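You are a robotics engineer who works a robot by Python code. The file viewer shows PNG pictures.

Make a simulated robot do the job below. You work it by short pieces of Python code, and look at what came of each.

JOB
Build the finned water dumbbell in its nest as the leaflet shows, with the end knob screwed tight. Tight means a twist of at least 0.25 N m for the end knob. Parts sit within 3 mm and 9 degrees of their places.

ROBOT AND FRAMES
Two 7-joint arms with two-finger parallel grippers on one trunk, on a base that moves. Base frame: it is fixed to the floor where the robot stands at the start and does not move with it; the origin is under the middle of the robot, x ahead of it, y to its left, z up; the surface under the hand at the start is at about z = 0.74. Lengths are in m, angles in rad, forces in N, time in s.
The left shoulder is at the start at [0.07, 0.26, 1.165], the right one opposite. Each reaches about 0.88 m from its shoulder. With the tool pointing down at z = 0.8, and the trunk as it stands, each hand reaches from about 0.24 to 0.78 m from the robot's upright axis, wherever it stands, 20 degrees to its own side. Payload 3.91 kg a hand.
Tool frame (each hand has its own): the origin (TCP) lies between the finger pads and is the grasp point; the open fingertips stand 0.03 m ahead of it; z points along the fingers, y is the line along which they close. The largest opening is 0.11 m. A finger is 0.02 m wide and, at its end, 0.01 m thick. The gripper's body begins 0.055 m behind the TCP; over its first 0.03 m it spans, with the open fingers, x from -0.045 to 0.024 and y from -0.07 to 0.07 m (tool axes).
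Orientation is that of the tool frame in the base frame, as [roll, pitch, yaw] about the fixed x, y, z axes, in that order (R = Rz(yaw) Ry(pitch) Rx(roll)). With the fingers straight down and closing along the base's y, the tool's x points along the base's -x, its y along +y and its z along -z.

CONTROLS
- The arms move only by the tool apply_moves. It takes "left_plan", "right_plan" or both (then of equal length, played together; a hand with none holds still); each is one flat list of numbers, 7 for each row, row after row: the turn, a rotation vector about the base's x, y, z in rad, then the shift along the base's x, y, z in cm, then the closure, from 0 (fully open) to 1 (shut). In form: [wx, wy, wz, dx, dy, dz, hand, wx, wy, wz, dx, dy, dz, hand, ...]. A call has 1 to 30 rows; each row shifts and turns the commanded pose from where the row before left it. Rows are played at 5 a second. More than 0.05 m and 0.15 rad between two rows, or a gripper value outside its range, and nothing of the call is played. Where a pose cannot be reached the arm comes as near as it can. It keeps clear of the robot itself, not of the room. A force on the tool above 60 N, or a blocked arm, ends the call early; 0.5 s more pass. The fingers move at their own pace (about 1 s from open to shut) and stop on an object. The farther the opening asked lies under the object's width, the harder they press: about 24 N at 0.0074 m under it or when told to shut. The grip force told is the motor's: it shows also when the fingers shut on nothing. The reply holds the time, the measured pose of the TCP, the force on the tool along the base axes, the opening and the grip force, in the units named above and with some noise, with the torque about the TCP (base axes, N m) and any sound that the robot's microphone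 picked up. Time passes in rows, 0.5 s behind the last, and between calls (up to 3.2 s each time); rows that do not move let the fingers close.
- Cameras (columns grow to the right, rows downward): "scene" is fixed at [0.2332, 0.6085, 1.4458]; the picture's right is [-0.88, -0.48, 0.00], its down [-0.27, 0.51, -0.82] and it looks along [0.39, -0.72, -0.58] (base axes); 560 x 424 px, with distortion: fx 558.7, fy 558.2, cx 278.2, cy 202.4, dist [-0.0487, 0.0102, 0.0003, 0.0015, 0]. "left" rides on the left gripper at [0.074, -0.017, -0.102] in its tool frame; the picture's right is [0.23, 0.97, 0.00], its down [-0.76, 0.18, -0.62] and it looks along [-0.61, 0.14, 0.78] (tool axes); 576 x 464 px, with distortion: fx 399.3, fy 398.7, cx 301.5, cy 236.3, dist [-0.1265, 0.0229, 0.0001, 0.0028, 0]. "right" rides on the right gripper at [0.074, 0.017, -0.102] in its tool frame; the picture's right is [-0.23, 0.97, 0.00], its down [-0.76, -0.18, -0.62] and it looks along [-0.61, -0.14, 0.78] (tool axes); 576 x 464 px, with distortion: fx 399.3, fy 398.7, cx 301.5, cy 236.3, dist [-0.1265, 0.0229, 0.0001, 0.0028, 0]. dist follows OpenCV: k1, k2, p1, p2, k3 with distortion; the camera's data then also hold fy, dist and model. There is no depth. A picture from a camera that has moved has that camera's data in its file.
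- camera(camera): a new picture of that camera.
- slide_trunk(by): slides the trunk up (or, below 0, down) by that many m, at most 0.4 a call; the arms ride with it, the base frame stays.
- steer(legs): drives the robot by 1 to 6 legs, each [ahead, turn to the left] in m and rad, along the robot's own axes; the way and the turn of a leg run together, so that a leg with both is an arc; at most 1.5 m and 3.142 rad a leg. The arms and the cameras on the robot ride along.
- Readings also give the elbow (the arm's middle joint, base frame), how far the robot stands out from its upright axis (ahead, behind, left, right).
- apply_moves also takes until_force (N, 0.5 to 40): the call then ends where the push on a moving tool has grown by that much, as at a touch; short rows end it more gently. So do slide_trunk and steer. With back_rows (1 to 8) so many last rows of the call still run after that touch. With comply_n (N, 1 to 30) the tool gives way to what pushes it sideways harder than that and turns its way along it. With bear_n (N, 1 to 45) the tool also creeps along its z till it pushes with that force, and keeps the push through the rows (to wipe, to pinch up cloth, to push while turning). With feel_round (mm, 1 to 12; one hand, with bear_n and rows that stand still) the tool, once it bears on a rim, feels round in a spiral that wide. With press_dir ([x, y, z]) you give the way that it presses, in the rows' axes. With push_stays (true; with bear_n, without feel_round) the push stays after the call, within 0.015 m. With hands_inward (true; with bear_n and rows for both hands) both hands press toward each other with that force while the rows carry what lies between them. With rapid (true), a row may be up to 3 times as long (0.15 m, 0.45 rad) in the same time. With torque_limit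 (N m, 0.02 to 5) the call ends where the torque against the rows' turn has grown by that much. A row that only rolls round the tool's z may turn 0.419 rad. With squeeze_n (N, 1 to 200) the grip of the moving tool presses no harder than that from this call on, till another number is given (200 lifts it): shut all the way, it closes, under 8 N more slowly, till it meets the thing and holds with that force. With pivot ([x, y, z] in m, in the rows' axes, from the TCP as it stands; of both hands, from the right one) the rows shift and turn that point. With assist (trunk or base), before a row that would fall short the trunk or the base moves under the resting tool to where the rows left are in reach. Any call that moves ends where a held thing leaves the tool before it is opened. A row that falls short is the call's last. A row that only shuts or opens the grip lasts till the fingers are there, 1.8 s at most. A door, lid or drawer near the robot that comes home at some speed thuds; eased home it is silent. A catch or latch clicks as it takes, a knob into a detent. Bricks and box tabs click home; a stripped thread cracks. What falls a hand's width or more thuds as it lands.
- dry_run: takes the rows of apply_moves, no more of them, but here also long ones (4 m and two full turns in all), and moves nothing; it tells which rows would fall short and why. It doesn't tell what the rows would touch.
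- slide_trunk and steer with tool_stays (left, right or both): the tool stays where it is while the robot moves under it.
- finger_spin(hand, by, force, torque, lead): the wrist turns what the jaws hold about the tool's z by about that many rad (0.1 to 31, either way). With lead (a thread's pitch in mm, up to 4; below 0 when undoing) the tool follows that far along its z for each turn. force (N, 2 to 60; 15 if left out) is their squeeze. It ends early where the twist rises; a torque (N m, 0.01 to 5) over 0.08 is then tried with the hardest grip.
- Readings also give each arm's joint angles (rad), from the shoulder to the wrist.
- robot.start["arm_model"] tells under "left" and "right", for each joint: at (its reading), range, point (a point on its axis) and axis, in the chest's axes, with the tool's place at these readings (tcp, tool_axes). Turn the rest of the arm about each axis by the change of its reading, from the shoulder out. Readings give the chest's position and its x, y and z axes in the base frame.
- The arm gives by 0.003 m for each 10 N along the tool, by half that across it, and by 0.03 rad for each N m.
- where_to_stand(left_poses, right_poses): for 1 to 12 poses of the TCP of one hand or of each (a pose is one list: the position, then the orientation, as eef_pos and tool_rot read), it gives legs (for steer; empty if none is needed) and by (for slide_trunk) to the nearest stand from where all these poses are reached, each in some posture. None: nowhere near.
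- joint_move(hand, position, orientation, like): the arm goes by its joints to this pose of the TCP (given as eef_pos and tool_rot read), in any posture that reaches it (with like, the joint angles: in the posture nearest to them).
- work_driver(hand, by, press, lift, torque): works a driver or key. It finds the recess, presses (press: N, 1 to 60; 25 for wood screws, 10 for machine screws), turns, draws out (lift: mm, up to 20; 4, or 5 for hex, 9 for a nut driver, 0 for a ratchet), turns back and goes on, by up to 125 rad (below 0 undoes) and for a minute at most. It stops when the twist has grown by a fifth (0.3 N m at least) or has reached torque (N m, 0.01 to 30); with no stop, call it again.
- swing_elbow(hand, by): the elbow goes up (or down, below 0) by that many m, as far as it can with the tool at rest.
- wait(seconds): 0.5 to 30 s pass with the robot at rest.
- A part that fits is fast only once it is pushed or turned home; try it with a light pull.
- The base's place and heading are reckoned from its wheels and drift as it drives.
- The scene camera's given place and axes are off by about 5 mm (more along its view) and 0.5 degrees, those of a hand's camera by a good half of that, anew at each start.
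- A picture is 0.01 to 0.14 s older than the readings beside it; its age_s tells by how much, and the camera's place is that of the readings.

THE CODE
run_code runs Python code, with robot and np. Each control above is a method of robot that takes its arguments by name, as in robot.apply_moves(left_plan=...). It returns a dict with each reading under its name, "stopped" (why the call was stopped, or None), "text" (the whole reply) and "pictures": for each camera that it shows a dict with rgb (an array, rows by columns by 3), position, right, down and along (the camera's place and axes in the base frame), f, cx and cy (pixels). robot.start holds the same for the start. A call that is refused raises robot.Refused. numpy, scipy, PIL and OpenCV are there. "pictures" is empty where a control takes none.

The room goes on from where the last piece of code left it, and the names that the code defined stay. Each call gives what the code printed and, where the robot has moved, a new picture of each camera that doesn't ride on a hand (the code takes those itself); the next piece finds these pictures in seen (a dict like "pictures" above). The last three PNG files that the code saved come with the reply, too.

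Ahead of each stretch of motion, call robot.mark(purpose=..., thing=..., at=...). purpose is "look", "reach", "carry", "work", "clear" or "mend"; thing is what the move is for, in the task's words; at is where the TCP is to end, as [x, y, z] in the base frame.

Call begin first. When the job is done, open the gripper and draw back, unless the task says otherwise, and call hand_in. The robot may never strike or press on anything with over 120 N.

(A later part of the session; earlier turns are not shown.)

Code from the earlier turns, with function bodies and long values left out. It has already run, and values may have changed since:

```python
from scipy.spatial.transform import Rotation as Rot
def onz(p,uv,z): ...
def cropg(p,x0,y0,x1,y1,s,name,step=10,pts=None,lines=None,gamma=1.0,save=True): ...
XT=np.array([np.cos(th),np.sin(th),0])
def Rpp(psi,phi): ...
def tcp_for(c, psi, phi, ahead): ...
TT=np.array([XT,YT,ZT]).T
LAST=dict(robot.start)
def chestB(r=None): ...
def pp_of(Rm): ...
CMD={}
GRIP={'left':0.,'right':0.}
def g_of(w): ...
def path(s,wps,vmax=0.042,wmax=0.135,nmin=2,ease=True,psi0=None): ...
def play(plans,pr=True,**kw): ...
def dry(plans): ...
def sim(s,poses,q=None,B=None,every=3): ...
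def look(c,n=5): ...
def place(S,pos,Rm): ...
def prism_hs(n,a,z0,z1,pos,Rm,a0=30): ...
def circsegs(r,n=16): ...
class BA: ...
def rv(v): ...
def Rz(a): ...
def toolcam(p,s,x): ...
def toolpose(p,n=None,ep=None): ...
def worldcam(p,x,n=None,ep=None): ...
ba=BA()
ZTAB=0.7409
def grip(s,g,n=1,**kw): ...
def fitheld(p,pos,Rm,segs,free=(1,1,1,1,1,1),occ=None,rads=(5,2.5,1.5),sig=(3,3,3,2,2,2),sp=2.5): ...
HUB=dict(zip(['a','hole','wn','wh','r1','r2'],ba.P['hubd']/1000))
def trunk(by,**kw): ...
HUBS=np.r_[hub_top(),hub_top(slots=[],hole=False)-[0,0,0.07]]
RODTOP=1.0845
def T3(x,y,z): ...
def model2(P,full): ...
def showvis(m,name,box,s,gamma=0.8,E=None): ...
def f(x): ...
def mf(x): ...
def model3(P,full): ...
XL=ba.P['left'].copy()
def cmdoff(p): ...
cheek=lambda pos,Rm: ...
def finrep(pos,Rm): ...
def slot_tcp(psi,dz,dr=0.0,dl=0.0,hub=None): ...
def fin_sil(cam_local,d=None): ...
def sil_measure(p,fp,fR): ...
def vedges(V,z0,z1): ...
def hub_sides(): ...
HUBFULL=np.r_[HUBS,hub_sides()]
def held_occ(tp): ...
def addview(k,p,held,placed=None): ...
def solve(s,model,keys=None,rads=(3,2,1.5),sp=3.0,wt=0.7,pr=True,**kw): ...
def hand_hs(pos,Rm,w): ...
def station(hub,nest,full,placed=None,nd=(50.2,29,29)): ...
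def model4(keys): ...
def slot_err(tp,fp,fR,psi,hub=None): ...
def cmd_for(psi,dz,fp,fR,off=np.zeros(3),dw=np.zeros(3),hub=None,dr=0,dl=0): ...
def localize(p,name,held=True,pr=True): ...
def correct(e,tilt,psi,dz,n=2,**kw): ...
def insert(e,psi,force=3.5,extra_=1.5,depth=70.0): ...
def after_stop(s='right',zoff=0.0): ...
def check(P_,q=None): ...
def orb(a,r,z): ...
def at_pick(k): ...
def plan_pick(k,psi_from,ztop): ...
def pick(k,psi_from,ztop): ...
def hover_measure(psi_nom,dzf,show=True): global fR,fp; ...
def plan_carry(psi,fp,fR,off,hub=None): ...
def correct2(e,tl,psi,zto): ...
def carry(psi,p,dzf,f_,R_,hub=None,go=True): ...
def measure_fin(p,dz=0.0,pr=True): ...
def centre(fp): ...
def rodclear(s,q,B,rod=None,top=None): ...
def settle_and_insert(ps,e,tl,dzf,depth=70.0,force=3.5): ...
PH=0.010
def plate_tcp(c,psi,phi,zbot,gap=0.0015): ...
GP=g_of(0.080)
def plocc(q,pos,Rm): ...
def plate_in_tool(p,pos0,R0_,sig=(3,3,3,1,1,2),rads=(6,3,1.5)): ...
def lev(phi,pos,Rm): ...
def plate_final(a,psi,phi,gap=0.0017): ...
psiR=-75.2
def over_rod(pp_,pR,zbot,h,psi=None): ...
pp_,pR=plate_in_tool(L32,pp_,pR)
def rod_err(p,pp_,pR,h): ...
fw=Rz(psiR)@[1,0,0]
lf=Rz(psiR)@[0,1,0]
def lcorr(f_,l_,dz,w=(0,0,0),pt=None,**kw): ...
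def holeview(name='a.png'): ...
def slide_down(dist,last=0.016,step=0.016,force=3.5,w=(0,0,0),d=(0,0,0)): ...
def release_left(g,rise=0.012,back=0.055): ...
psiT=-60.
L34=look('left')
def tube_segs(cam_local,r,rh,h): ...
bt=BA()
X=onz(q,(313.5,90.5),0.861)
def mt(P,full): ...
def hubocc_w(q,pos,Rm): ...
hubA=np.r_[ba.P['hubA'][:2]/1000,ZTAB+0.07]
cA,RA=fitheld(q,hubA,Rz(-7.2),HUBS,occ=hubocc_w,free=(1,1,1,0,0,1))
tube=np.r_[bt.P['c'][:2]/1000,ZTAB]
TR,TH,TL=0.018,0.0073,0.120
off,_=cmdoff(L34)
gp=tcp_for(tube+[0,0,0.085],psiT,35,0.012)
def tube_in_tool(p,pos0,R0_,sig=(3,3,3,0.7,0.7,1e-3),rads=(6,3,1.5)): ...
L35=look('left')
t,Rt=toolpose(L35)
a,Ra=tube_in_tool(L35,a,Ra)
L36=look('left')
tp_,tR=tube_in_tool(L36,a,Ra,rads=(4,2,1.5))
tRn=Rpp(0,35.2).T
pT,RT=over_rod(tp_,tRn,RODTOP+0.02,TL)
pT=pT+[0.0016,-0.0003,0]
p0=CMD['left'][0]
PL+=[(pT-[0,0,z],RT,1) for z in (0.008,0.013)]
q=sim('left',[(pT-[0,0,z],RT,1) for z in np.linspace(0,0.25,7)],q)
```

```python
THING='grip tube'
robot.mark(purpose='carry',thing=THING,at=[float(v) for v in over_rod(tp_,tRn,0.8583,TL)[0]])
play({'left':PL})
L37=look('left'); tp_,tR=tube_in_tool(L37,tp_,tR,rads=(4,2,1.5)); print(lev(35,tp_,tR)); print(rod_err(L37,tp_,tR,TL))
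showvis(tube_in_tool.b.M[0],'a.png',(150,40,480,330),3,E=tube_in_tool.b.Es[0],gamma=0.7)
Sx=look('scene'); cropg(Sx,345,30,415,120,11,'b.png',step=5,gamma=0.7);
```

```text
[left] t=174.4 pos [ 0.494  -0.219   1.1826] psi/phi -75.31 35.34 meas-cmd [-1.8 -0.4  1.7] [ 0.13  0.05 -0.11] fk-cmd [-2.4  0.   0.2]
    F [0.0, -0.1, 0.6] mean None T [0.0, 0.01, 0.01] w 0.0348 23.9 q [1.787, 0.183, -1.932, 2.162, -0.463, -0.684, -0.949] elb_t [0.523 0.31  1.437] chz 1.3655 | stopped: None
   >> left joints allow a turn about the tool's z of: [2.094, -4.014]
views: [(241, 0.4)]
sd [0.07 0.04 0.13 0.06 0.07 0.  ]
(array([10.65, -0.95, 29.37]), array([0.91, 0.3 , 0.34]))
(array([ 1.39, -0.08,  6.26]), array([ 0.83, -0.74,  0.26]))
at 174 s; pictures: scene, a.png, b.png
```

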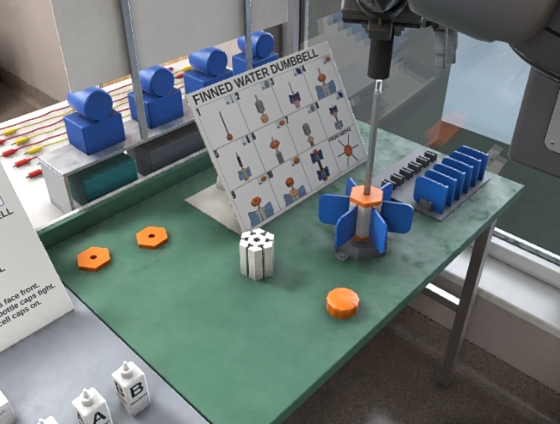

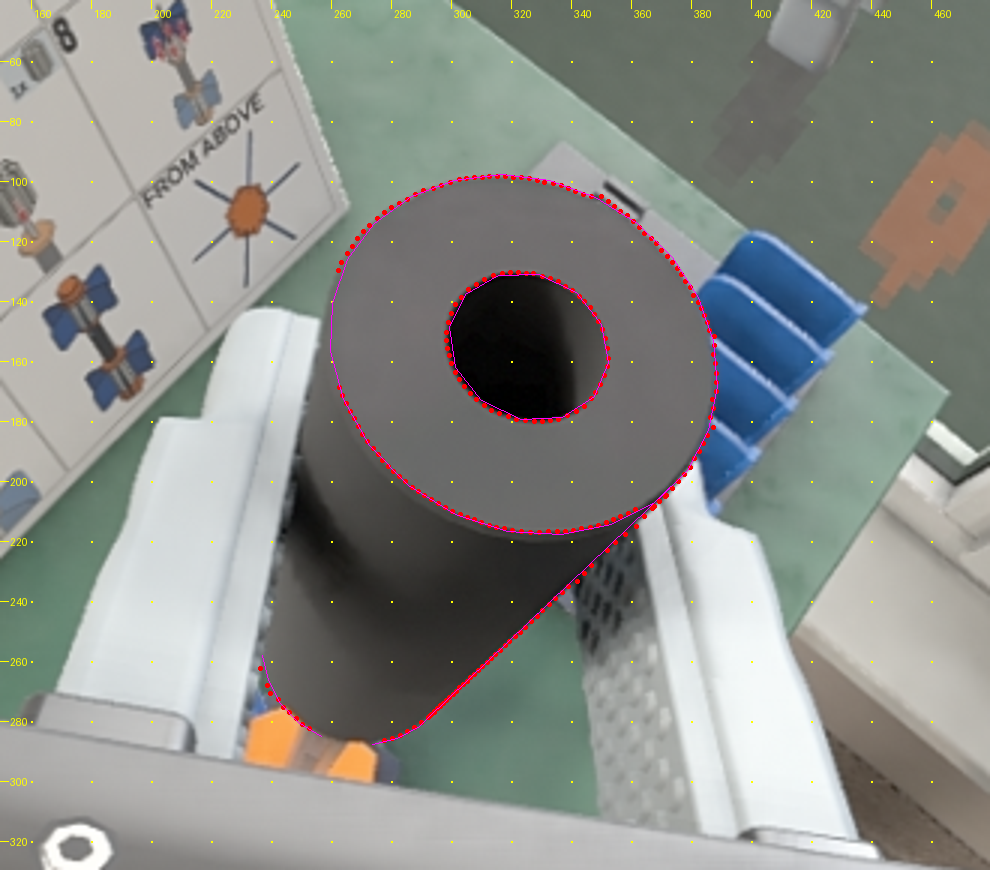

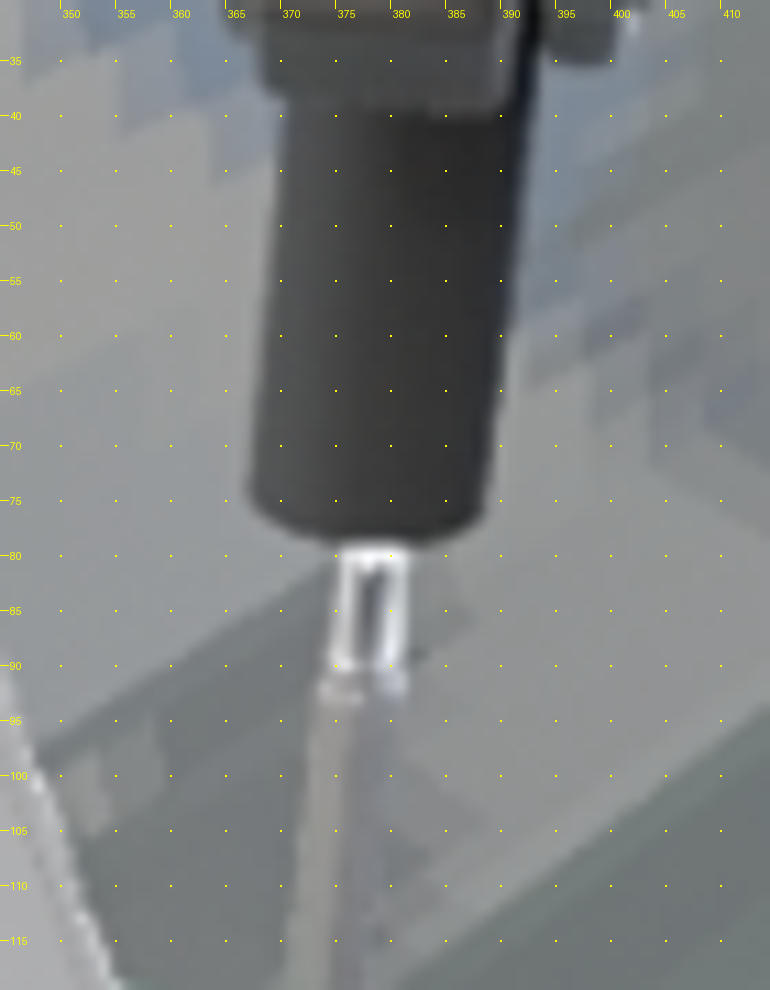

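```python
tb=tp_+tR@[0,0,-TL]
lcorr(-0.3,-1.3,-4.0,w=-0.65*fw,pt=tb)
L38=look('left'); print(rod_err(L38,tp_,tR,TL)); Sx=look('scene'); cropg(Sx,355,55,405,105,16,'b.png',step=5,gamma=0.7);
```

```text
[left] t=175.0 pos [ 0.494  -0.2178  1.1774] psi/phi -75.31 34.99 meas-cmd [-1.5  0.5  0.5] [-0.24  0.07 -0.1 ] fk-cmd [-2.5  1.1 -0.1]
    F [0.6, 0.5, -0.1] mean None T [-0.02, 0.01, 0.01] w 0.0348 24.3 q [1.768, 0.192, -1.934, 2.162, -0.447, -0.688, -0.969] elb_t [0.525 0.317 1.43 ] chz 1.3658 | stopped: None
   >> left joints allow a turn about the tool's z of: [2.094, -4.014]
(array([-0.1 ,  0.52,  2.17]), array([ 0.43, -0.1 ,  0.27]))
at 175 s; pictures: scene, b.png
```

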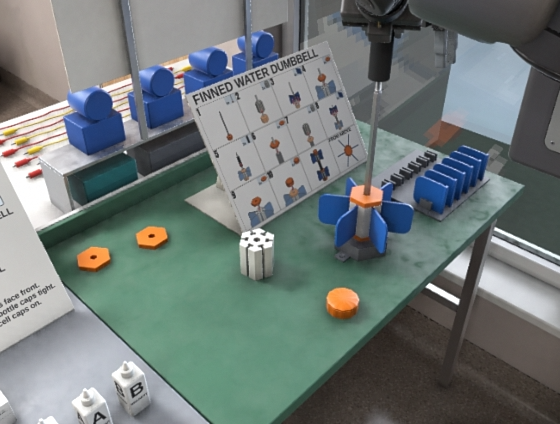

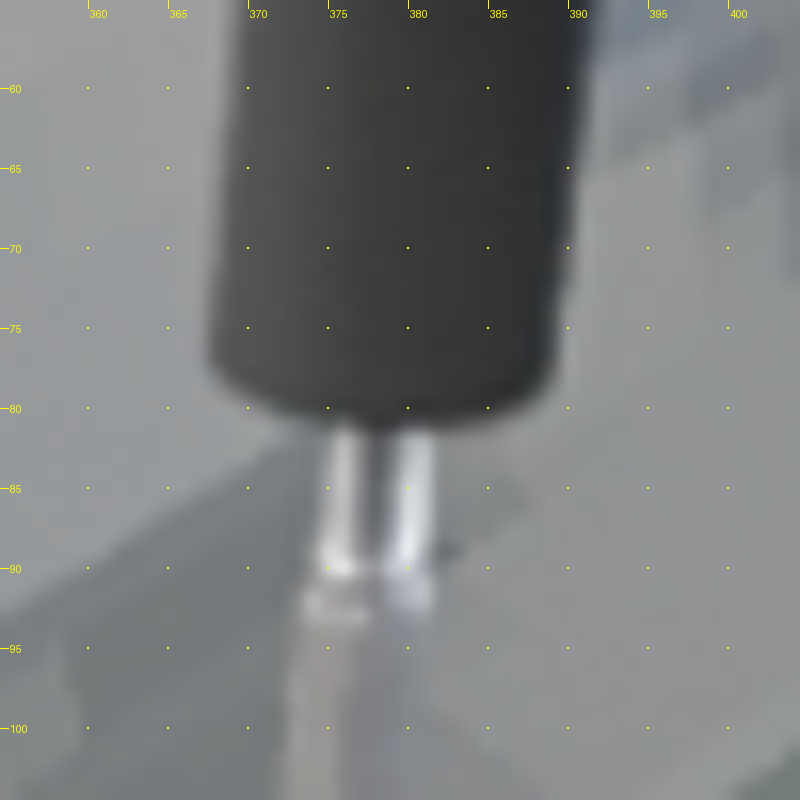

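```python
p,Rm=CMD['left']
r=play({'left':[(p-[0,0,z/1000],Rm,1) for z in (2,5,10,15,19,22,25,28,32,37,42)]},until_force=4)
if not r['stopped']:
    zb=RODTOP+rod_err(look('left',1),tp_,tR,TL)[0][2]/1000; print(zb)
    r=slide_down(zb-0.8583,step=0.014,force=4)
L39=look('left'); print(rod_err(L39,tp_,tR,TL)[0]+[0,0,RODTOP*1000]); a,Ra=tube_in_tool(L39,tp_,tR,rads=(4,2,1.5)); print(lev(35,a,Ra))
cropg(L39,0,0,576,330,2.2,'a.png',step=20); Rx=look('right'); cropg(Rx,0,60,160,260,6,'b.png',step=20);
```

```text
[left] t=177.6 pos [ 0.4946 -0.2192  1.1348] psi/phi -75.30 35.16 meas-cmd [-0.9 -0.9 -0.1] [-0.07  0.11 -0.1 ] fk-cmd [-2.8  0.1  0.3]
    F [0.7, 0.2, -0.9] mean None T [0.04, 0.04, 0.0] w 0.0348 24.1 q [1.642, 0.202, -1.963, 2.121, -0.36, -0.731, -1.127] elb_t [0.531 0.323 1.381] chz 1.3658 | stopped: None
   >> left joints allow a turn about the tool's z of: [2.094, -4.363]
1.04467
[left] t=180.8 pos [ 0.4945 -0.2183  0.9611] psi/phi -75.38 35.10 meas-cmd [-1.   0.   0.6] [-0.11  0.04 -0.18] fk-cmd [0.4 0.5 0.5]
    F [0.3, -0.4, 0.2] mean None T [0.01, -0.01, 0.01] w 0.0348 23.9 q [1.229, 0.194, -2.157, 1.799, 0.138, -0.663, -1.707] elb_t [0.5   0.316 1.228] chz 1.3686 | stopped: None
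   >> left joints allow a turn about the tool's z of: [1.571, -5.76]
[left] t=182.7 pos [ 0.4948 -0.218   0.9472] psi/phi -75.32 35.27 meas-cmd [-0.7  0.3  2.7] [ 0.06  0.08 -0.12] fk-cmd [-1.8  0.2  3.6]
    F [-1.2, 0.2, -0.1] mean None T [-0.03, -0.04, -0.02] w 0.0348 23.6 q [1.201, 0.188, -2.166, 1.768, 0.162, -0.646, -1.733] elb_t [0.5   0.316 1.217] chz 1.3686 | stopped: stopped in row 6 (left hand): the force on the tool changed by as much as was asked; the commanded pose now lies on the row's line, as far along as the tool got
   >> left joints allow a turn about the tool's z of: [1.571, -5.934]
   >> stopped in row 6 (left hand): the force on the tool changed by as much as was asked; the commanded pose now lies on the row's line, as far along as the tool got
[  0.61   0.31 857.51]
views: [(214, 0.18)]
sd [0.06 0.04 0.13 0.05 0.05 0.  ]
(array([ 9.47, -0.34, 30.85]), array([ 0.67, -0.23,  0.33]))
at 183 s; pictures: scene, a.png, b.png
```

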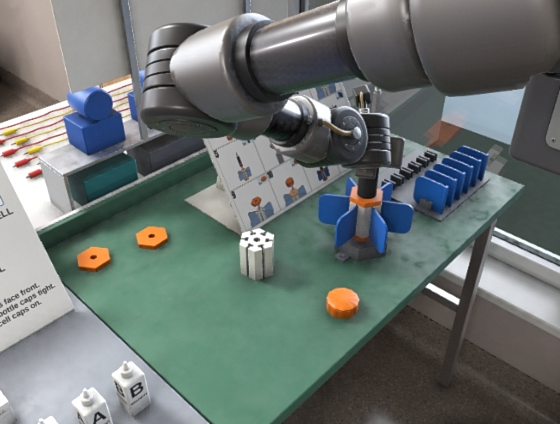

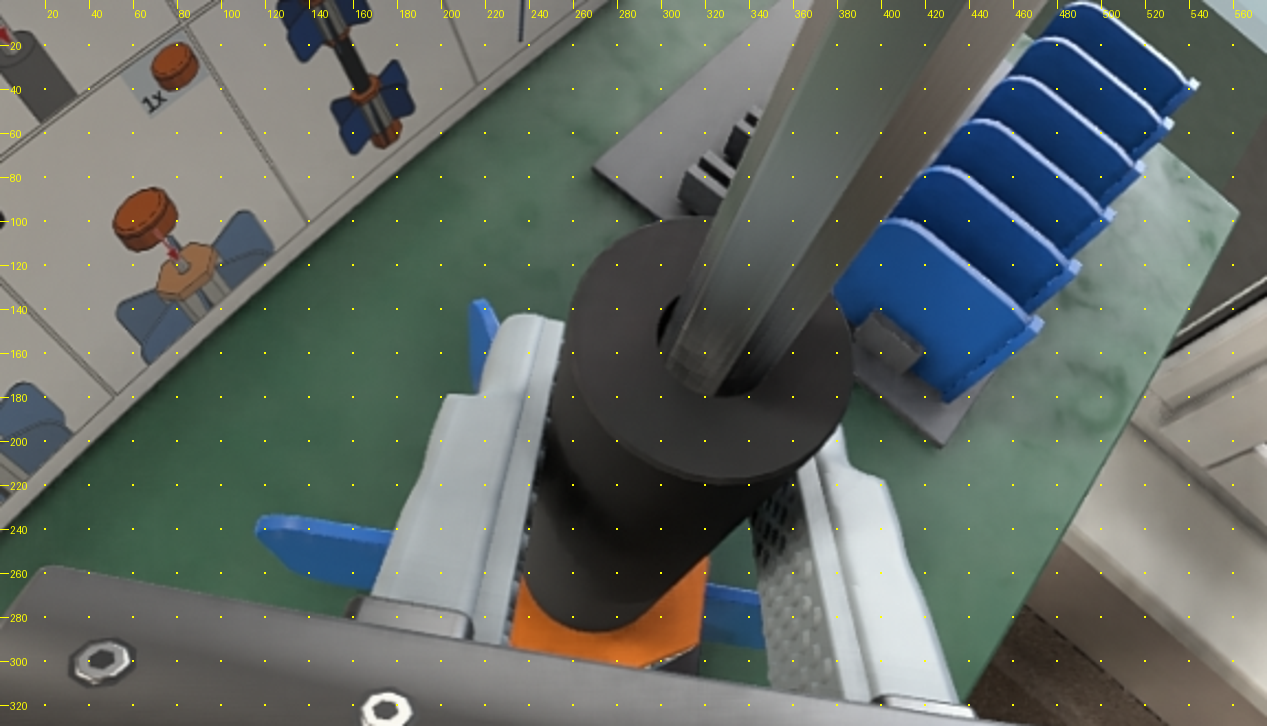

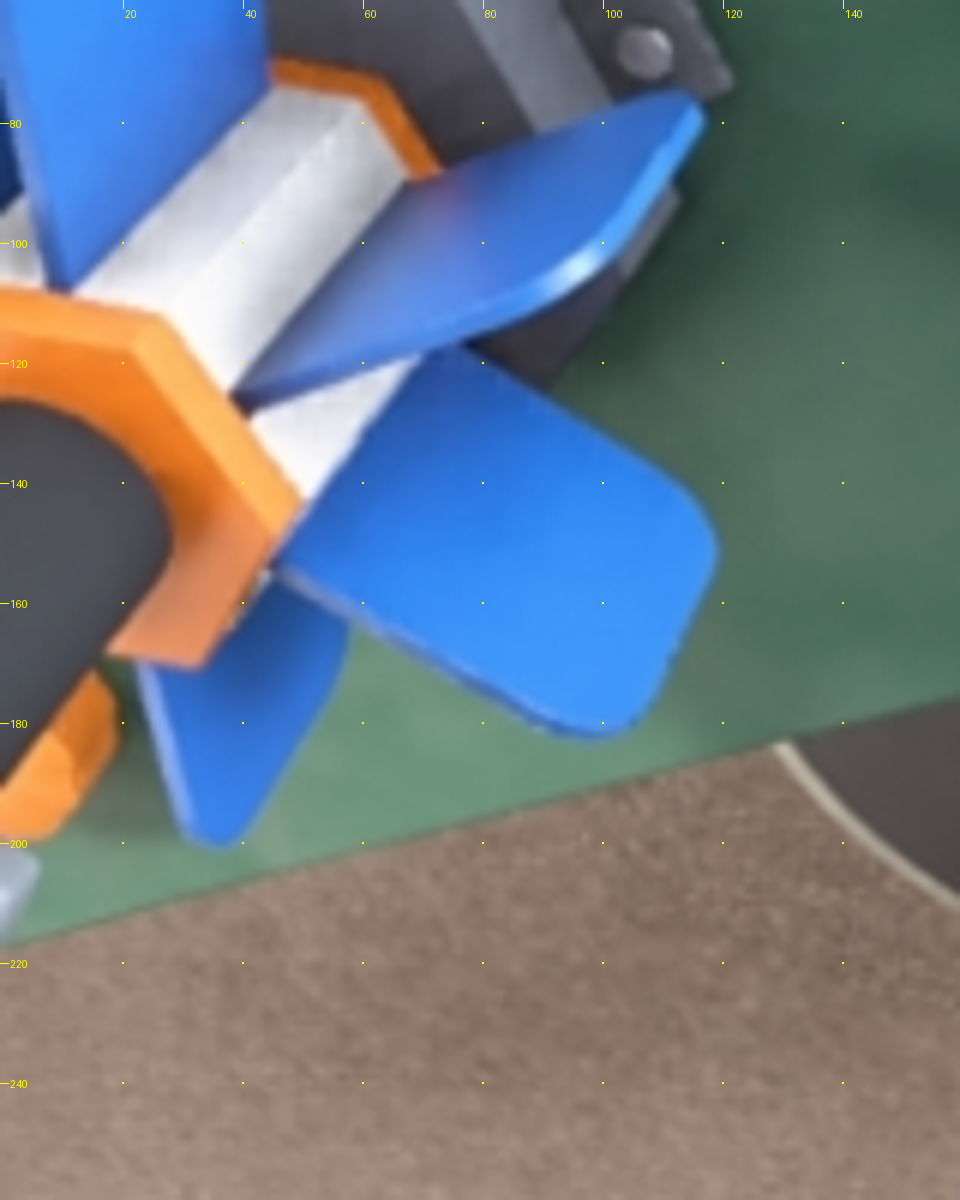

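```python
after_stop('left')
pl2=ba.P['p2'][:2]/1000+[0.0003,-0.0007]; psi2=ba.P['p2'][2]-60
gp=plate_tcp(pl2,psi2,35,ZTAB); print(gp)
p0,Rm=CMD['left']; GRIP['left']=g_of(0.06)
PL=path('left',[(p0-0.05*fw+[0,0,0.008],psiR,35,g_of(0.064)),(p0-0.085*fw+0.04*lf+[0,0,0.012],psiR+5,35,g_of(0.07)),(gp+[0,0,0.17]-0.06*(Rz(psi2)@[1,0,0]),psi2-4,35,GP),(gp+[0,0,0.128],psi2,35,GP)],vmax=0.04); GRIP['left']=1.0
dry({'left':PL}); q=sim('left',PL,every=2)
B=chestB(); B=(B[0]-[0,0,0.1],B[1]); q=sim('left',[(gp+[0,0,z],Rpp(psi2,35),0) for z in (0.028,0)],q,B)
pT,RT=over_rod(pp_,Rpp(0,35).T,RODTOP+0.022,PH)
sv=CMD['left']; CMD['left']=(gp,Rpp(psi2,35))
PL2=path('left',[(gp+[0,0,0.04]-0.005*XT,psi2,35,1),(T3(0.72,0.12,1.02),-55,35,1),(pT+[0,0,0.008]-0.03*fw+0.035*lf,psiR+2,35,1),(pT,psiR,35,1)])
q=sim('left',PL2,q,B,every=2); q=sim('left',[(pT-[0,0,z],RT,1) for z in np.linspace(0,0.13,4)],q,B); CMD['left']=sv
```

```text
[ 0.858  -0.0267  0.7678]
15 rows: every row is in reach
0 True [ 0.523 -0.068  0.951] [ 1.2   0.22 -2.18  1.83  0.2  -0.68 -1.77] elb [0.5  0.33 1.22] j5 [0.46 0.14 1.09] clr 0.069
2 True [0.523 0.003 0.96 ] [ 1.21  0.4  -2.23  1.97  0.32 -0.7  -1.88] elb [0.48 0.39 1.22] j5 [0.44 0.21 1.09] clr 0.133
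4 True [0.568 0.065 0.959] [ 1.25  0.52 -2.24  1.94  0.32 -0.64 -1.83] elb [0.47 0.44 1.24] j5 [0.46 0.26 1.09] clr 0.179
6 True [0.622 0.12  0.957] [ 1.29  0.6  -2.24  1.83  0.28 -0.53 -1.73] elb [0.46 0.46 1.26] j5 [0.5 0.3 1.1] clr 0.229
8 True [0.682 0.169 0.952] [ 1.31  0.63 -2.23  1.67  0.24 -0.41 -1.63] elb [0.46 0.47 1.27] j5 [0.53 0.33 1.1 ] clr 0.281
10 True [0.747 0.209 0.944] [ 1.3   0.6  -2.2   1.43  0.19 -0.28 -1.52] elb [0.46 0.46 1.27] j5 [0.58 0.35 1.1 ] clr 0.333
12 True [0.812 0.214 0.918] [ 1.23  0.45 -2.14  1.07  0.15 -0.17 -1.4 ] elb [0.48 0.41 1.23] j5 [0.63 0.33 1.07] clr 0.353
14 True [0.836 0.196 0.896] [ 1.16  0.33 -2.12  0.84  0.14 -0.1  -1.36] elb [0.48 0.37 1.21] j5 [0.64 0.3  1.05] clr 0.331
0 True [0.836 0.196 0.796] [ 1.16  0.33 -2.12  0.84  0.14 -0.1  -1.36] elb [0.48 0.37 1.11] j5 [0.64 0.3  0.95] clr 0.331
1 True [0.836 0.196 0.768] [ 1.08  0.26 -2.12  0.67  0.17 -0.03 -1.36] elb [0.48 0.34 1.08] j5 [0.64 0.3  0.92] clr 0.325
0 True [0.834 0.197 0.787] [ 1.14  0.32 -2.12  0.81  0.15 -0.09 -1.36] elb [0.48 0.36 1.1 ] j5 [0.64 0.3  0.94] clr 0.330
2 True [0.815 0.188 0.864] [ 1.33  0.46 -2.13  1.21  0.06 -0.27 -1.37] elb [0.49 0.42 1.17] j5 [0.64 0.31 1.02] clr 0.328
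4 True [0.783 0.166 0.932] [ 1.48  0.55 -2.12  1.5  -0.04 -0.36 -1.36] elb [0.49 0.44 1.22] j5 [0.62 0.3  1.09] clr 0.305
6 True [0.742 0.136 0.993] [ 1.6   0.59 -2.1   1.73 -0.14 -0.41 -1.33] elb [0.48 0.46 1.26] j5 [0.59 0.29 1.15] clr 0.269
8 True [0.695 0.102 1.046] [ 1.72  0.6  -2.08  1.93 -0.24 -0.46 -1.26] elb [0.48 0.46 1.3 ] j5 [0.57 0.27 1.2 ] clr 0.226
10 True [0.643 0.063 1.091] [ 1.83  0.56 -2.04  2.09 -0.34 -0.5  -1.14] elb [0.48 0.45 1.34] j5 [0.53 0.24 1.25] clr 0.190
12 True [0.589 0.018 1.127] [ 1.92  0.46 -1.99  2.22 -0.43 -0.54 -0.98] elb [0.49 0.41 1.38] j5 [0.5  0.2  1.29] clr 0.161
14 True [ 0.541 -0.042  1.141] [ 1.97  0.29 -1.95  2.26 -0.48 -0.59 -0.83] elb [0.5  0.35 1.4 ] j5 [0.47 0.14 1.31] clr 0.129
16 True [ 0.53  -0.077  1.134] [ 1.96  0.18 -1.94  2.21 -0.48 -0.61 -0.79] elb [0.51 0.31 1.4 ] j5 [0.46 0.1  1.3 ] clr 0.104
0 True [ 0.53  -0.077  1.134] [ 1.96  0.18 -1.94  2.21 -0.48 -0.61 -0.79] elb [0.51 0.31 1.4 ] j5 [0.46 0.1  1.3 ] clr 0.104
3 True [ 0.53  -0.077  1.004] [ 1.58  0.2  -2.05  2.11 -0.22 -0.78 -1.26] elb [0.53 0.32 1.26] j5 [0.48 0.11 1.16] clr 0.057
at 183 s; pictures: scene
```

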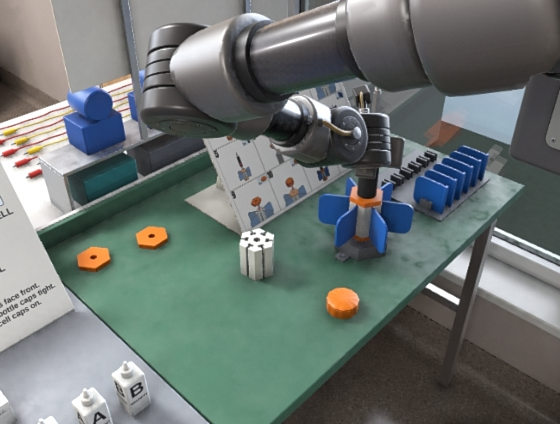

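```python
release_left(g_of(0.06))
robot.mark(purpose='reach',thing='plate',at=[float(v) for v in gp])
play({'left':PL}); trunk(-0.10)
play({'left':[(gp+[0,0,z],Rpp(psi2,35),GP) for z in (0.018,0.011)]})
L40=look('left'); t,Rt=toolpose(L40); a,Ra=Rt.T@(np.r_[pl2,ZTAB+PH]-t),Rt.T@Rz(psi2); print(lev(35,a,Ra))
a,Ra=plate_in_tool(L40,a,Ra); print(lev(35,a,Ra),t+Rt@a)
showvis(fitheld.b.M[0],'a.png',(0,0,576,330),2,E=fitheld.b.Es[0])
```

```text
[left] t=186.9 pos [ 0.8584 -0.0278  0.8944] psi/phi -42.14 34.77 meas-cmd [ 0.4 -1.1 -1.4] [-0.14 -0.19 -0.29] fk-cmd [-0.3  0.1 -1.4]
    F [-0.5, 0.3, -0.3] mean None T [0.0, 0.01, -0.01] w 0.0799 0.1 q [1.126, 0.339, -2.018, 0.833, 0.099, -0.086, -1.452] elb_t [0.48  0.37  1.196] chz 1.369 | stopped: None
   >> left joints allow a turn about the tool's z of: [1.92, -6.283]
trunk -0.1 [-0.779, 0.161] None
[left] t=189.6 pos [ 0.8569 -0.0299  0.7787] psi/phi -42.09 34.94 meas-cmd [-1.1 -3.2 -0.1] [-0.   -0.08 -0.24] fk-cmd [-0.9 -1.3  1.4]
    F [0.0, -0.6, -0.4] mean None T [0.02, 0.0, -0.04] w 0.0799 0.1 q [1.093, 0.302, -2.03, 0.747, 0.124, -0.049, -1.442] elb_t [0.479 0.358 1.087] chz 1.2695 | stopped: None
   >> left joints allow a turn about the tool's z of: [1.92, -6.283]
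(array([ 16.15,   2.28, -28.5 ]), array([-0.09,  0.09,  0.28]))
views: [(256, 0.06)]
(array([ 15.67,   1.17, -27.96]), array([0.11, 0.26, 0.39])) [ 0.8694 -0.0384  0.7514]
at 190 s; pictures: scene, a.png
```

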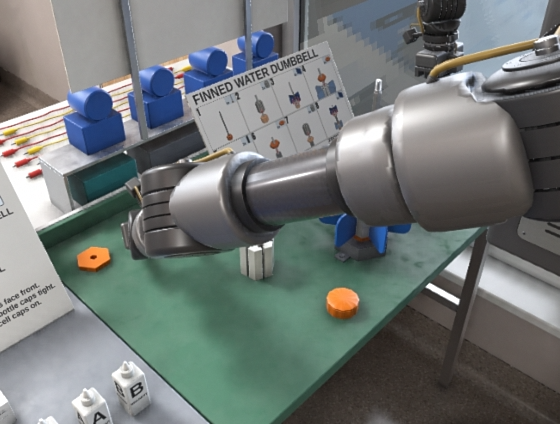

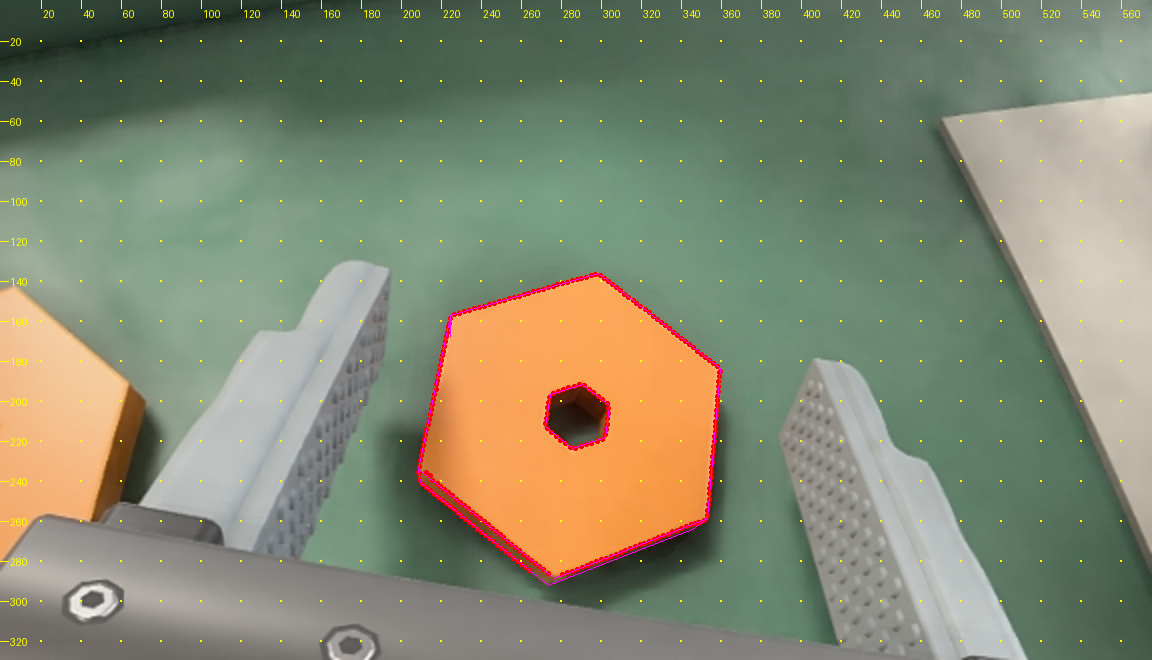

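```python
THING='plate'
r=plate_final(a,psi2,35); assert not r['stopped']
grip('left',1.0)
L41=look('left'); pp_,pR=plate_in_tool(L41,Rpp(0,35).T@[0.0168,0,-0.0171],Rpp(0,35).T); print(lev(35,pp_,pR))
pT,RT=over_rod(pp_,Rpp(0,35).T,RODTOP+0.022,PH); pT=pT+[0.0016,0.0003,0]; p0=CMD['left'][0]
PL2=path('left',[(p0+[0,0,0.04]-0.005*XT,psi2,35,1),(T3(0.72,0.12,1.02),-55,35,1),(pT+[0,0,0.008]-0.03*fw+0.035*lf,psiR+2,35,1),(pT,psiR,35,1)])
PL2+=[(pT-[0,0,z],RT,1) for z in (0.008,0.015)]
dry({'left':PL2}); assert 0.054<LAST['left_width']<0.06
robot.mark(purpose='carry',thing='plate',at=[float(v) for v in over_rod(pp_,Rpp(0,35).T,0.9783,PH)[0]])
play({'left':PL2})
p=look('left'); pp_,pR=plate_in_tool(p,pp_,pR); print(lev(35,pp_,pR)); holeview();
```

```text
final move [ -1.2   1.2 -10.9]
[left] t=190.4 pos [ 0.8565 -0.0279  0.7678] psi/phi -42.11 35.05 meas-cmd [-1.4 -2.8 -0.1] [ 0.1  -0.02 -0.25] fk-cmd [-2.2 -3.2  0.7]
    F [-0.5, -0.2, 0.0] mean None T [0.0, 0.0, 0.01] w 0.0678 0.1 q [1.063, 0.276, -2.026, 0.681, 0.138, -0.016, -1.442] elb_t [0.471 0.347 1.078] chz 1.2695 | stopped: None
   >> left joints allow a turn about the tool's z of: [1.92, -6.283]
[left] t=191.4 pos [ 0.8566 -0.0274  0.7677] psi/phi -42.14 34.88 meas-cmd [-1.3 -2.3 -0.2] [-0.06 -0.1  -0.29] fk-cmd [-1.7 -2.8  1.2]
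    F [0.0, 0.1, 0.8] mean [0.13, 0.02, 0.18] T [0.0, -0.04, -0.02] w 0.0568 23.7 q [1.063, 0.276, -2.025, 0.679, 0.138, -0.014, -1.442] elb_t [0.471 0.347 1.078] chz 1.2696 | stopped: None
   >> left joints allow a turn about the tool's z of: [1.92, -6.283]
views: [(221, 0.08)]
(array([ 17.35,   0.19, -17.06]), array([0.02, 0.06, 0.42]))
19 rows: every row is in reach
[left] t=195.6 pos [ 0.4922 -0.2116  1.119 ] psi/phi -75.18 34.94 meas-cmd [-1.  -1.   0.4] [-0.12  0.23  0.02] fk-cmd [-0.  -0.4 -1.6]
    F [-0.1, -0.9, -0.4] mean None T [0.01, 0.02, 0.01] w 0.0568 23.8 q [1.862, 0.206, -1.878, 2.204, -0.538, -0.641, -0.85] elb_t [0.516 0.318 1.367] chz 1.2671 | stopped: None
   >> left joints allow a turn about the tool's z of: [2.094, -3.84]
views: [(250, 0.2)]
(array([ 17.53,   0.36, -17.03]), array([-0.43,  0.83,  0.38]))
(array([ 1.22, -0.59,  6.48]), array([0.6 , 0.84, 0.36]))
stud centre if aligned [288.8406 208.5257] px per mm fwd [ 0.3321 -2.1779] left [-2.3113 -0.4449]
at 196 s; pictures: scene, a.png
```

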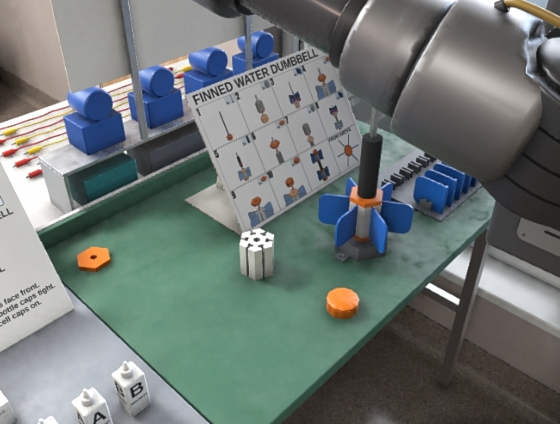

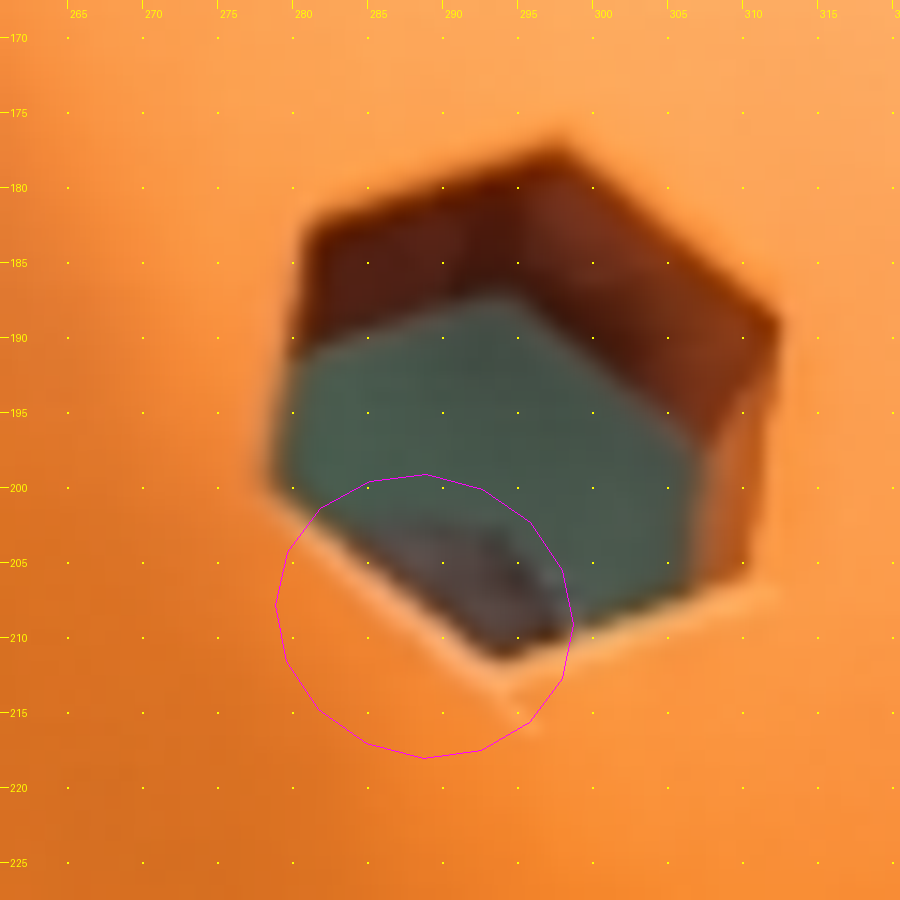

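```python
import inspect
lcorr(-0.9,-0.3,-4)
p=holeview()
```

```text
[left] t=196.5 pos [ 0.492  -0.2109  1.114 ] psi/phi -75.28 34.94 meas-cmd [-0.7 -1.1 -0.6] [-0.14  0.29 -0.08] fk-cmd [-1.4  0.2 -0.3]
    F [-0.2, -0.1, 0.0] mean None T [-0.04, 0.02, 0.01] w 0.0568 23.6 q [1.854, 0.208, -1.88, 2.21, -0.534, -0.649, -0.855] elb_t [0.516 0.32  1.362] chz 1.2671 | stopped: None
   >> left joints allow a turn about the tool's z of: [2.094, -3.84]
(array([-0.09,  0.56,  2.76]), array([0.56, 0.93, 0.32]))
stud centre if aligned [290.2673 205.5172] px per mm fwd [ 0.335  -2.2179] left [-2.3588 -0.4566]
at 196 s; pictures: scene, a.png
```

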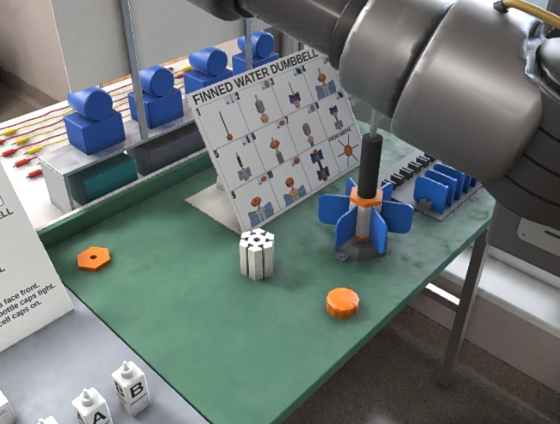

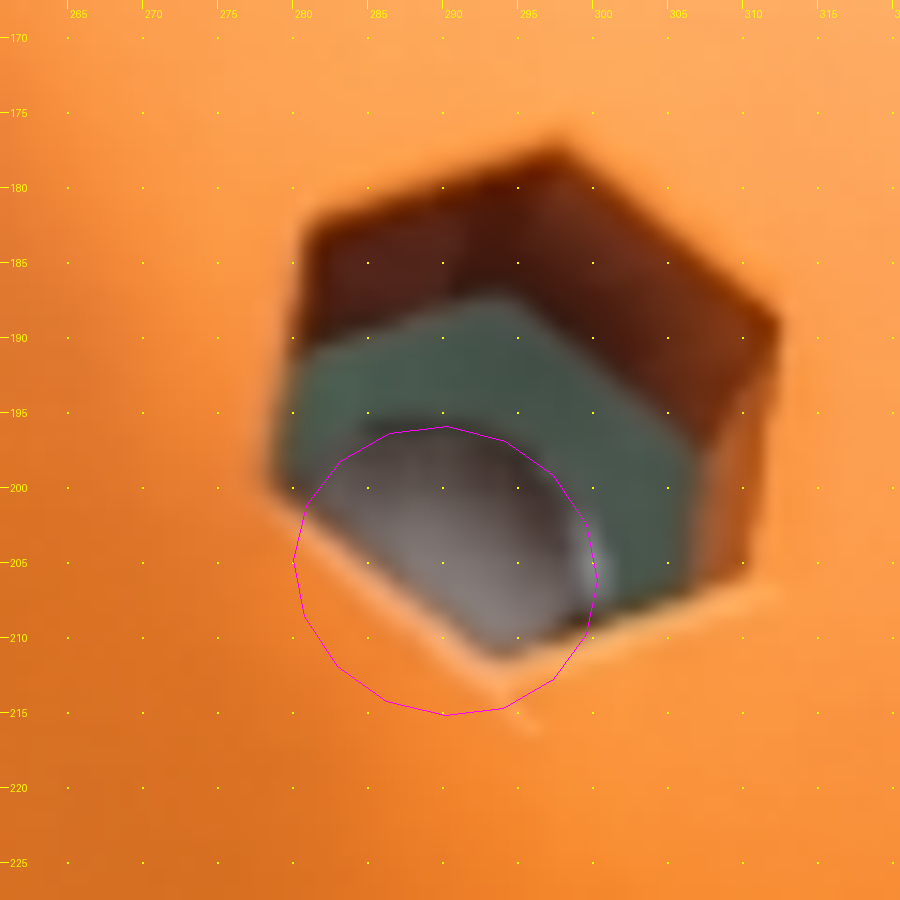

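```python
p,Rm=CMD['left']
r=play({'left':[(p-[0,0,z/1000],Rm,1) for z in (2,5,10,15,19,22,25,28,32,37,42)]},until_force=3.5)
p=look('left'); print(rod_err(p,pp_,pR,PH))
```

```text
[left] t=199.0 pos [ 0.4924 -0.2108  1.0727] psi/phi -75.28 34.94 meas-cmd [-0.3 -1.   0.1] [-0.14  0.29 -0.08] fk-cmd [ 0.5 -1.   0.2]
    F [-1.0, -1.1, -0.8] mean None T [0.01, 0.01, -0.01] w 0.0568 24.0 q [1.726, 0.215, -1.909, 2.178, -0.466, -0.716, -1.002] elb_t [0.525 0.324 1.316] chz 1.2671 | stopped: None
   >> left joints allow a turn about the tool's z of: [2.094, -4.014]
(array([  0.72,  -0.11, -38.63]), array([0.53, 0.93, 0.37]))
at 199 s; pictures: scene
```

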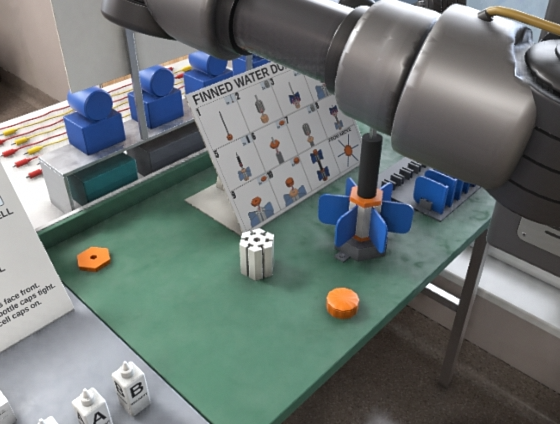

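```python
zb=RODTOP-0.0386
r=slide_down(zb-0.9783)
p=look('left'); print(rod_err(p,pp_,pR,PH), RODTOP+rod_err(p,pp_,pR,PH)[0][2]/1000)
from PIL import Image
Image.fromarray(p['rgb']).save('a.png')
```

```text
[left] t=200.4 pos [ 0.4933 -0.2111  1.0158] psi/phi -75.28 34.94 meas-cmd [ 0.6 -1.3 -1.2] [-0.14  0.29 -0.08] fk-cmd [-0.7 -0.  -1.2]
    F [-0.9, -0.4, -0.7] mean None T [0.01, 0.02, -0.01] w 0.0568 24.0 q [1.564, 0.232, -1.963, 2.124, -0.319, -0.768, -1.232] elb_t [0.529 0.33  1.253] chz 1.2666 | stopped: None
   >> left joints allow a turn about the tool's z of: [1.92, -4.363]
[left] t=202.2 pos [ 0.492  -0.2111  1.0064] psi/phi -75.18 34.94 meas-cmd [-0.7 -1.3  5.4] [-0.12  0.23  0.02] fk-cmd [-0.  -2.3  4.9]
    F [0.1, -0.2, 1.5] mean None T [0.0, -0.01, 0.01] w 0.0568 24.0 q [1.534, 0.234, -1.969, 2.11, -0.295, -0.775, -1.276] elb_t [0.529 0.33  1.243] chz 1.2668 | stopped: stopped in row 6 (left hand): the force on the tool changed by as much as was asked; the commanded pose now lies on the row's line, as far along as the tool got
   >> left joints allow a turn about the tool's z of: [1.92, -4.538]
   >> stopped in row 6 (left hand): the force on the tool changed by as much as was asked; the commanded pose now lies on the row's line, as far along as the tool got
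(array([   1.03,   -0.72, -105.71]), array([0.59, 0.82, 0.35])) 0.97879
Traceback (most recent call last):
  File "code96", line 5, in <module>
    Image.fromarray(p['rgb']).save('a.png')
    ~~~~~~~~~~~~~~~^^^^^^^^^^
TypeError: Cannot handle this data type: (1, 1, 3), <f4
at 202 s; pictures: scene
```

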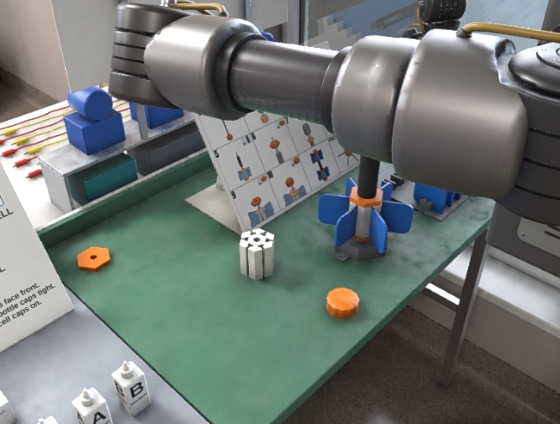

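```python
print(np.array(HUBS).shape, np.array(HUBFULL).shape)
```

```text
(72, 2, 3) (90, 2, 3)
at 202 s; pictures: none, as the robot has not moved
```

```python
after_stop('left'); print(CMD['left'][0], pp_of(CMD['left'][1]))
cA=np.array([0.6395,-0.0648,ZTAB]); psA=-67.3
gA=tcp_for(cA+[0,0,0.041],psA,35,0.012); print(gA, gA@TT)
p0=CMD['left'][0]; zA=Rpp(psA,35)[:,2]
GH=g_of(0.082)
sv=(CMD['left'],GRIP['left']); GRIP['left']=g_of(0.076)
W=[(p0-0.045*fw+[0,0,0.006],psiR,35,GH),(p0-0.10*fw+0.045*lf+[0,0,-0.015],-73,35,GH),(gA-0.125*zA+[0,0,0.015],psA,35,GH),(gA-0.075*zA,psA,35,GH)]
P1=path('left',W); GRIP['left']=sv[1]
q=sim('left',P1+[(gA,Rpp(psA,35),GH)],every=1)
dry({'left':P1+[(gA,Rpp(psA,35),GH)]})
ch=np.array([0.0247,0.0001,-0.0056])
CMD['left']=(gA,Rpp(psA,35))
Rh=Rpp(0,35).T
pO,RO=over_rod(ch,Rh,RODTOP+0.012,0.07); print(pO)
W=[(gA+[0,0,0.05],psA,35,1),(gA+0.3*(pO-gA)*[1,1,0]+[0,0,0.26],psA-3,35,1),(pO+0.25*(gA-pO)*[1,1,0]+[0,0,0.008],psiR,35,1),(pO,psiR,35,1)]
P2=path('left',W); q2=sim('left',P2,q,every=1); CMD['left']=sv[0]
```

```text
[ 0.4927 -0.2098  1.0058] (np.float64(-75.2), np.float64(35.0))
[ 0.6357 -0.0557  0.7888] [0.6285 0.1107 0.7888]
0 True [ 0.518 -0.059  1.01 ] [ 1.54  0.28 -1.98  2.19 -0.29 -0.81 -1.28] elb [0.53 0.35 1.24] j5 [0.47 0.13 1.16] clr 0.079
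1 True [ 0.506 -0.02   1.01 ] [ 1.52  0.39 -2.    2.28 -0.25 -0.84 -1.37] elb [0.51 0.39 1.24] j5 [0.46 0.17 1.16] clr 0.118
2 True [0.515 0.018 0.998] [ 1.47  0.52 -2.01  2.3  -0.17 -0.79 -1.51] elb [0.49 0.43 1.22] j5 [0.46 0.22 1.14] clr 0.150
3 True [0.524 0.055 0.982] [ 1.41  0.64 -2.01  2.29 -0.1  -0.73 -1.65] elb [0.47 0.47 1.2 ] j5 [0.46 0.26 1.12] clr 0.182
4 True [0.531 0.091 0.964] [ 1.36  0.75 -2.02  2.27 -0.04 -0.65 -1.77] elb [0.44 0.51 1.19] j5 [0.45 0.29 1.1 ] clr 0.215
5 True [0.539 0.127 0.944] [ 1.31  0.84 -2.04  2.23  0.02 -0.56 -1.86] elb [0.41 0.53 1.18] j5 [0.45 0.33 1.08] clr 0.248
6 True [0.547 0.159 0.921] [ 1.26  0.91 -2.05  2.17  0.07 -0.47 -1.93] elb [0.39 0.55 1.18] j5 [0.44 0.36 1.06] clr 0.278
7 True [0.559 0.186 0.892] [ 1.21  0.94 -2.06  2.07  0.12 -0.37 -1.98] elb [0.38 0.56 1.17] j5 [0.44 0.38 1.03] clr 0.302
8 True [0.576 0.185 0.857] [ 1.16  0.88 -2.06  1.93  0.17 -0.3  -1.99] elb [0.39 0.54 1.15] j5 [0.46 0.37 1.  ] clr 0.300
9 True [0.586 0.168 0.84 ] [ 1.13  0.81 -2.05  1.86  0.18 -0.3  -1.98] elb [0.4  0.52 1.13] j5 [0.47 0.36 0.98] clr 0.283
10 True [0.591 0.159 0.832] [ 1.11  0.78 -2.05  1.83  0.19 -0.3  -1.98] elb [0.41 0.52 1.13] j5 [0.47 0.35 0.98] clr 0.275
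11 True [0.628 0.111 0.789] [ 1.06  0.58 -2.02  1.58  0.19 -0.25 -1.92] elb [0.44 0.46 1.09] j5 [0.51 0.3  0.94] clr 0.229
12 rows: every row is in reach
[ 0.4938 -0.2183  1.1431]
0 True [0.628 0.111 0.809] [ 1.1   0.61 -2.02  1.64  0.16 -0.29 -1.91] elb [0.44 0.46 1.11] j5 [0.51 0.3  0.96] clr 0.229
1 True [0.628 0.11  0.851] [ 1.17  0.65 -2.    1.76  0.09 -0.34 -1.86] elb [0.44 0.48 1.13] j5 [0.51 0.3  1.  ] clr 0.229
2 True [0.626 0.106 0.892] [ 1.25  0.68 -1.99  1.86  0.02 -0.4  -1.8 ] elb [0.45 0.49 1.16] j5 [0.52 0.3  1.04] clr 0.224
3 True [0.622 0.097 0.932] [ 1.33  0.69 -1.97  1.96 -0.07 -0.44 -1.73] elb [0.45 0.49 1.18] j5 [0.52 0.29 1.08] clr 0.215
4 True [0.616 0.085 0.971] [ 1.42  0.68 -1.94  2.04 -0.16 -0.49 -1.63] elb [0.46 0.49 1.21] j5 [0.52 0.28 1.12] clr 0.203
5 True [0.609 0.07  1.009] [ 1.51  0.66 -1.92  2.1  -0.26 -0.52 -1.51] elb [0.47 0.48 1.24] j5 [0.52 0.26 1.16] clr 0.188
6 True [0.601 0.054 1.046] [ 1.6   0.62 -1.9   2.15 -0.35 -0.53 -1.37] elb [0.48 0.47 1.27] j5 [0.51 0.24 1.2 ] clr 0.173
7 True [0.592 0.036 1.082] [ 1.69  0.58 -1.87  2.19 -0.44 -0.52 -1.23] elb [0.49 0.45 1.3 ] j5 [0.51 0.23 1.24] clr 0.162
8 True [0.581 0.014 1.116] [ 1.78  0.52 -1.84  2.21 -0.5  -0.49 -1.11] elb [0.49 0.43 1.33] j5 [0.5  0.2  1.28] clr 0.156
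9 True [ 0.568 -0.013  1.143] [ 1.86  0.44 -1.81  2.22 -0.56 -0.47 -0.99] elb [0.5  0.4  1.36] j5 [0.49 0.18 1.31] clr 0.149
10 True [ 0.55  -0.049  1.151] [ 1.89  0.33 -1.8   2.21 -0.6  -0.52 -0.88] elb [0.51 0.36 1.38] j5 [0.48 0.14 1.32] clr 0.129
11 True [ 0.539 -0.072  1.147] [ 1.9   0.24 -1.8   2.2  -0.62 -0.57 -0.81] elb [0.51 0.33 1.38] j5 [0.47 0.11 1.32] clr 0.114
12 True [ 0.534 -0.083  1.143] [ 1.89  0.21 -1.8   2.19 -0.63 -0.59 -0.79] elb [0.51 0.32 1.38] j5 [0.46 0.1  1.31] clr 0.107
at 202 s; pictures: scene
```

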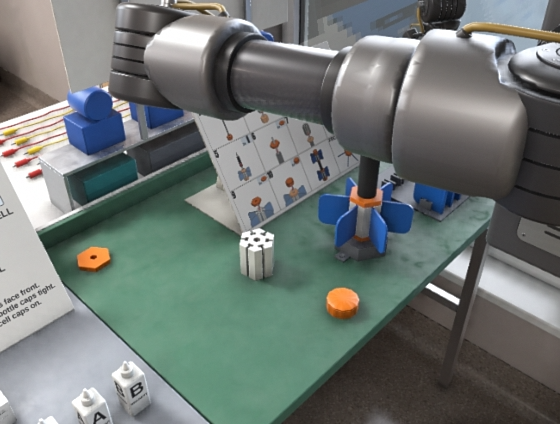

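```python
THING='plate'
release_left(g_of(0.076))
P1=path('left',W:=[(p0-0.045*fw+[0,0,0.006],psiR,35,GH),(p0-0.10*fw+0.045*lf+[0,0,-0.015],-73,35,GH),(gA-0.12*zA+[0,0,0.02],psA,35,GH),(gA-0.06*zA,psA,35,GH)])
robot.mark(purpose='reach',thing='upper hub',at=[float(v) for v in gA])
r=play({'left':P1})
pA=look('left'); qA=worldcam(pA,XL)
def hocc(q,pos,Rm): return [prism_hs(6,HUB['a'],-0.07,0,pos,Rm)]+hand_hs(*toolpose(pA),pA['w'])
posA,RA_=fitheld(qA,cA+[0,0,0.07],Rz(psA),HUBFULL,free=(1,1,1,0,0,1),occ=hocc,rads=(10,5,2.5,1.5),sig=(4,4,1,2,2,3))
print(posA, np.degrees(Rot.from_matrix(RA_).as_rotvec()))
showvis(fitheld.b.M[0],'a.png',(130,20,460,350),3)
```

```text
[left] t=205.6 pos [ 0.6159 -0.01    0.8216] psi/phi -67.57 35.00 meas-cmd [-0.8  0.4 -1.6] [-0.09  0.2  -0.27] fk-cmd [-0.1  1.7 -1.3]
    F [0.0, 0.3, -0.6] mean None T [0.02, 0.02, 0.0] w 0.082 0.1 q [1.098, 0.737, -2.039, 1.773, 0.185, -0.283, -1.965] elb_t [0.413 0.504 1.117] chz 1.2675 | stopped: None
   >> left joints allow a turn about the tool's z of: [1.222, -5.411]
views: [(5, 0.3)]
[ 0.6432 -0.0676  0.8111] [  0.      -0.     -67.7446]
at 206 s; pictures: scene, a.png
```

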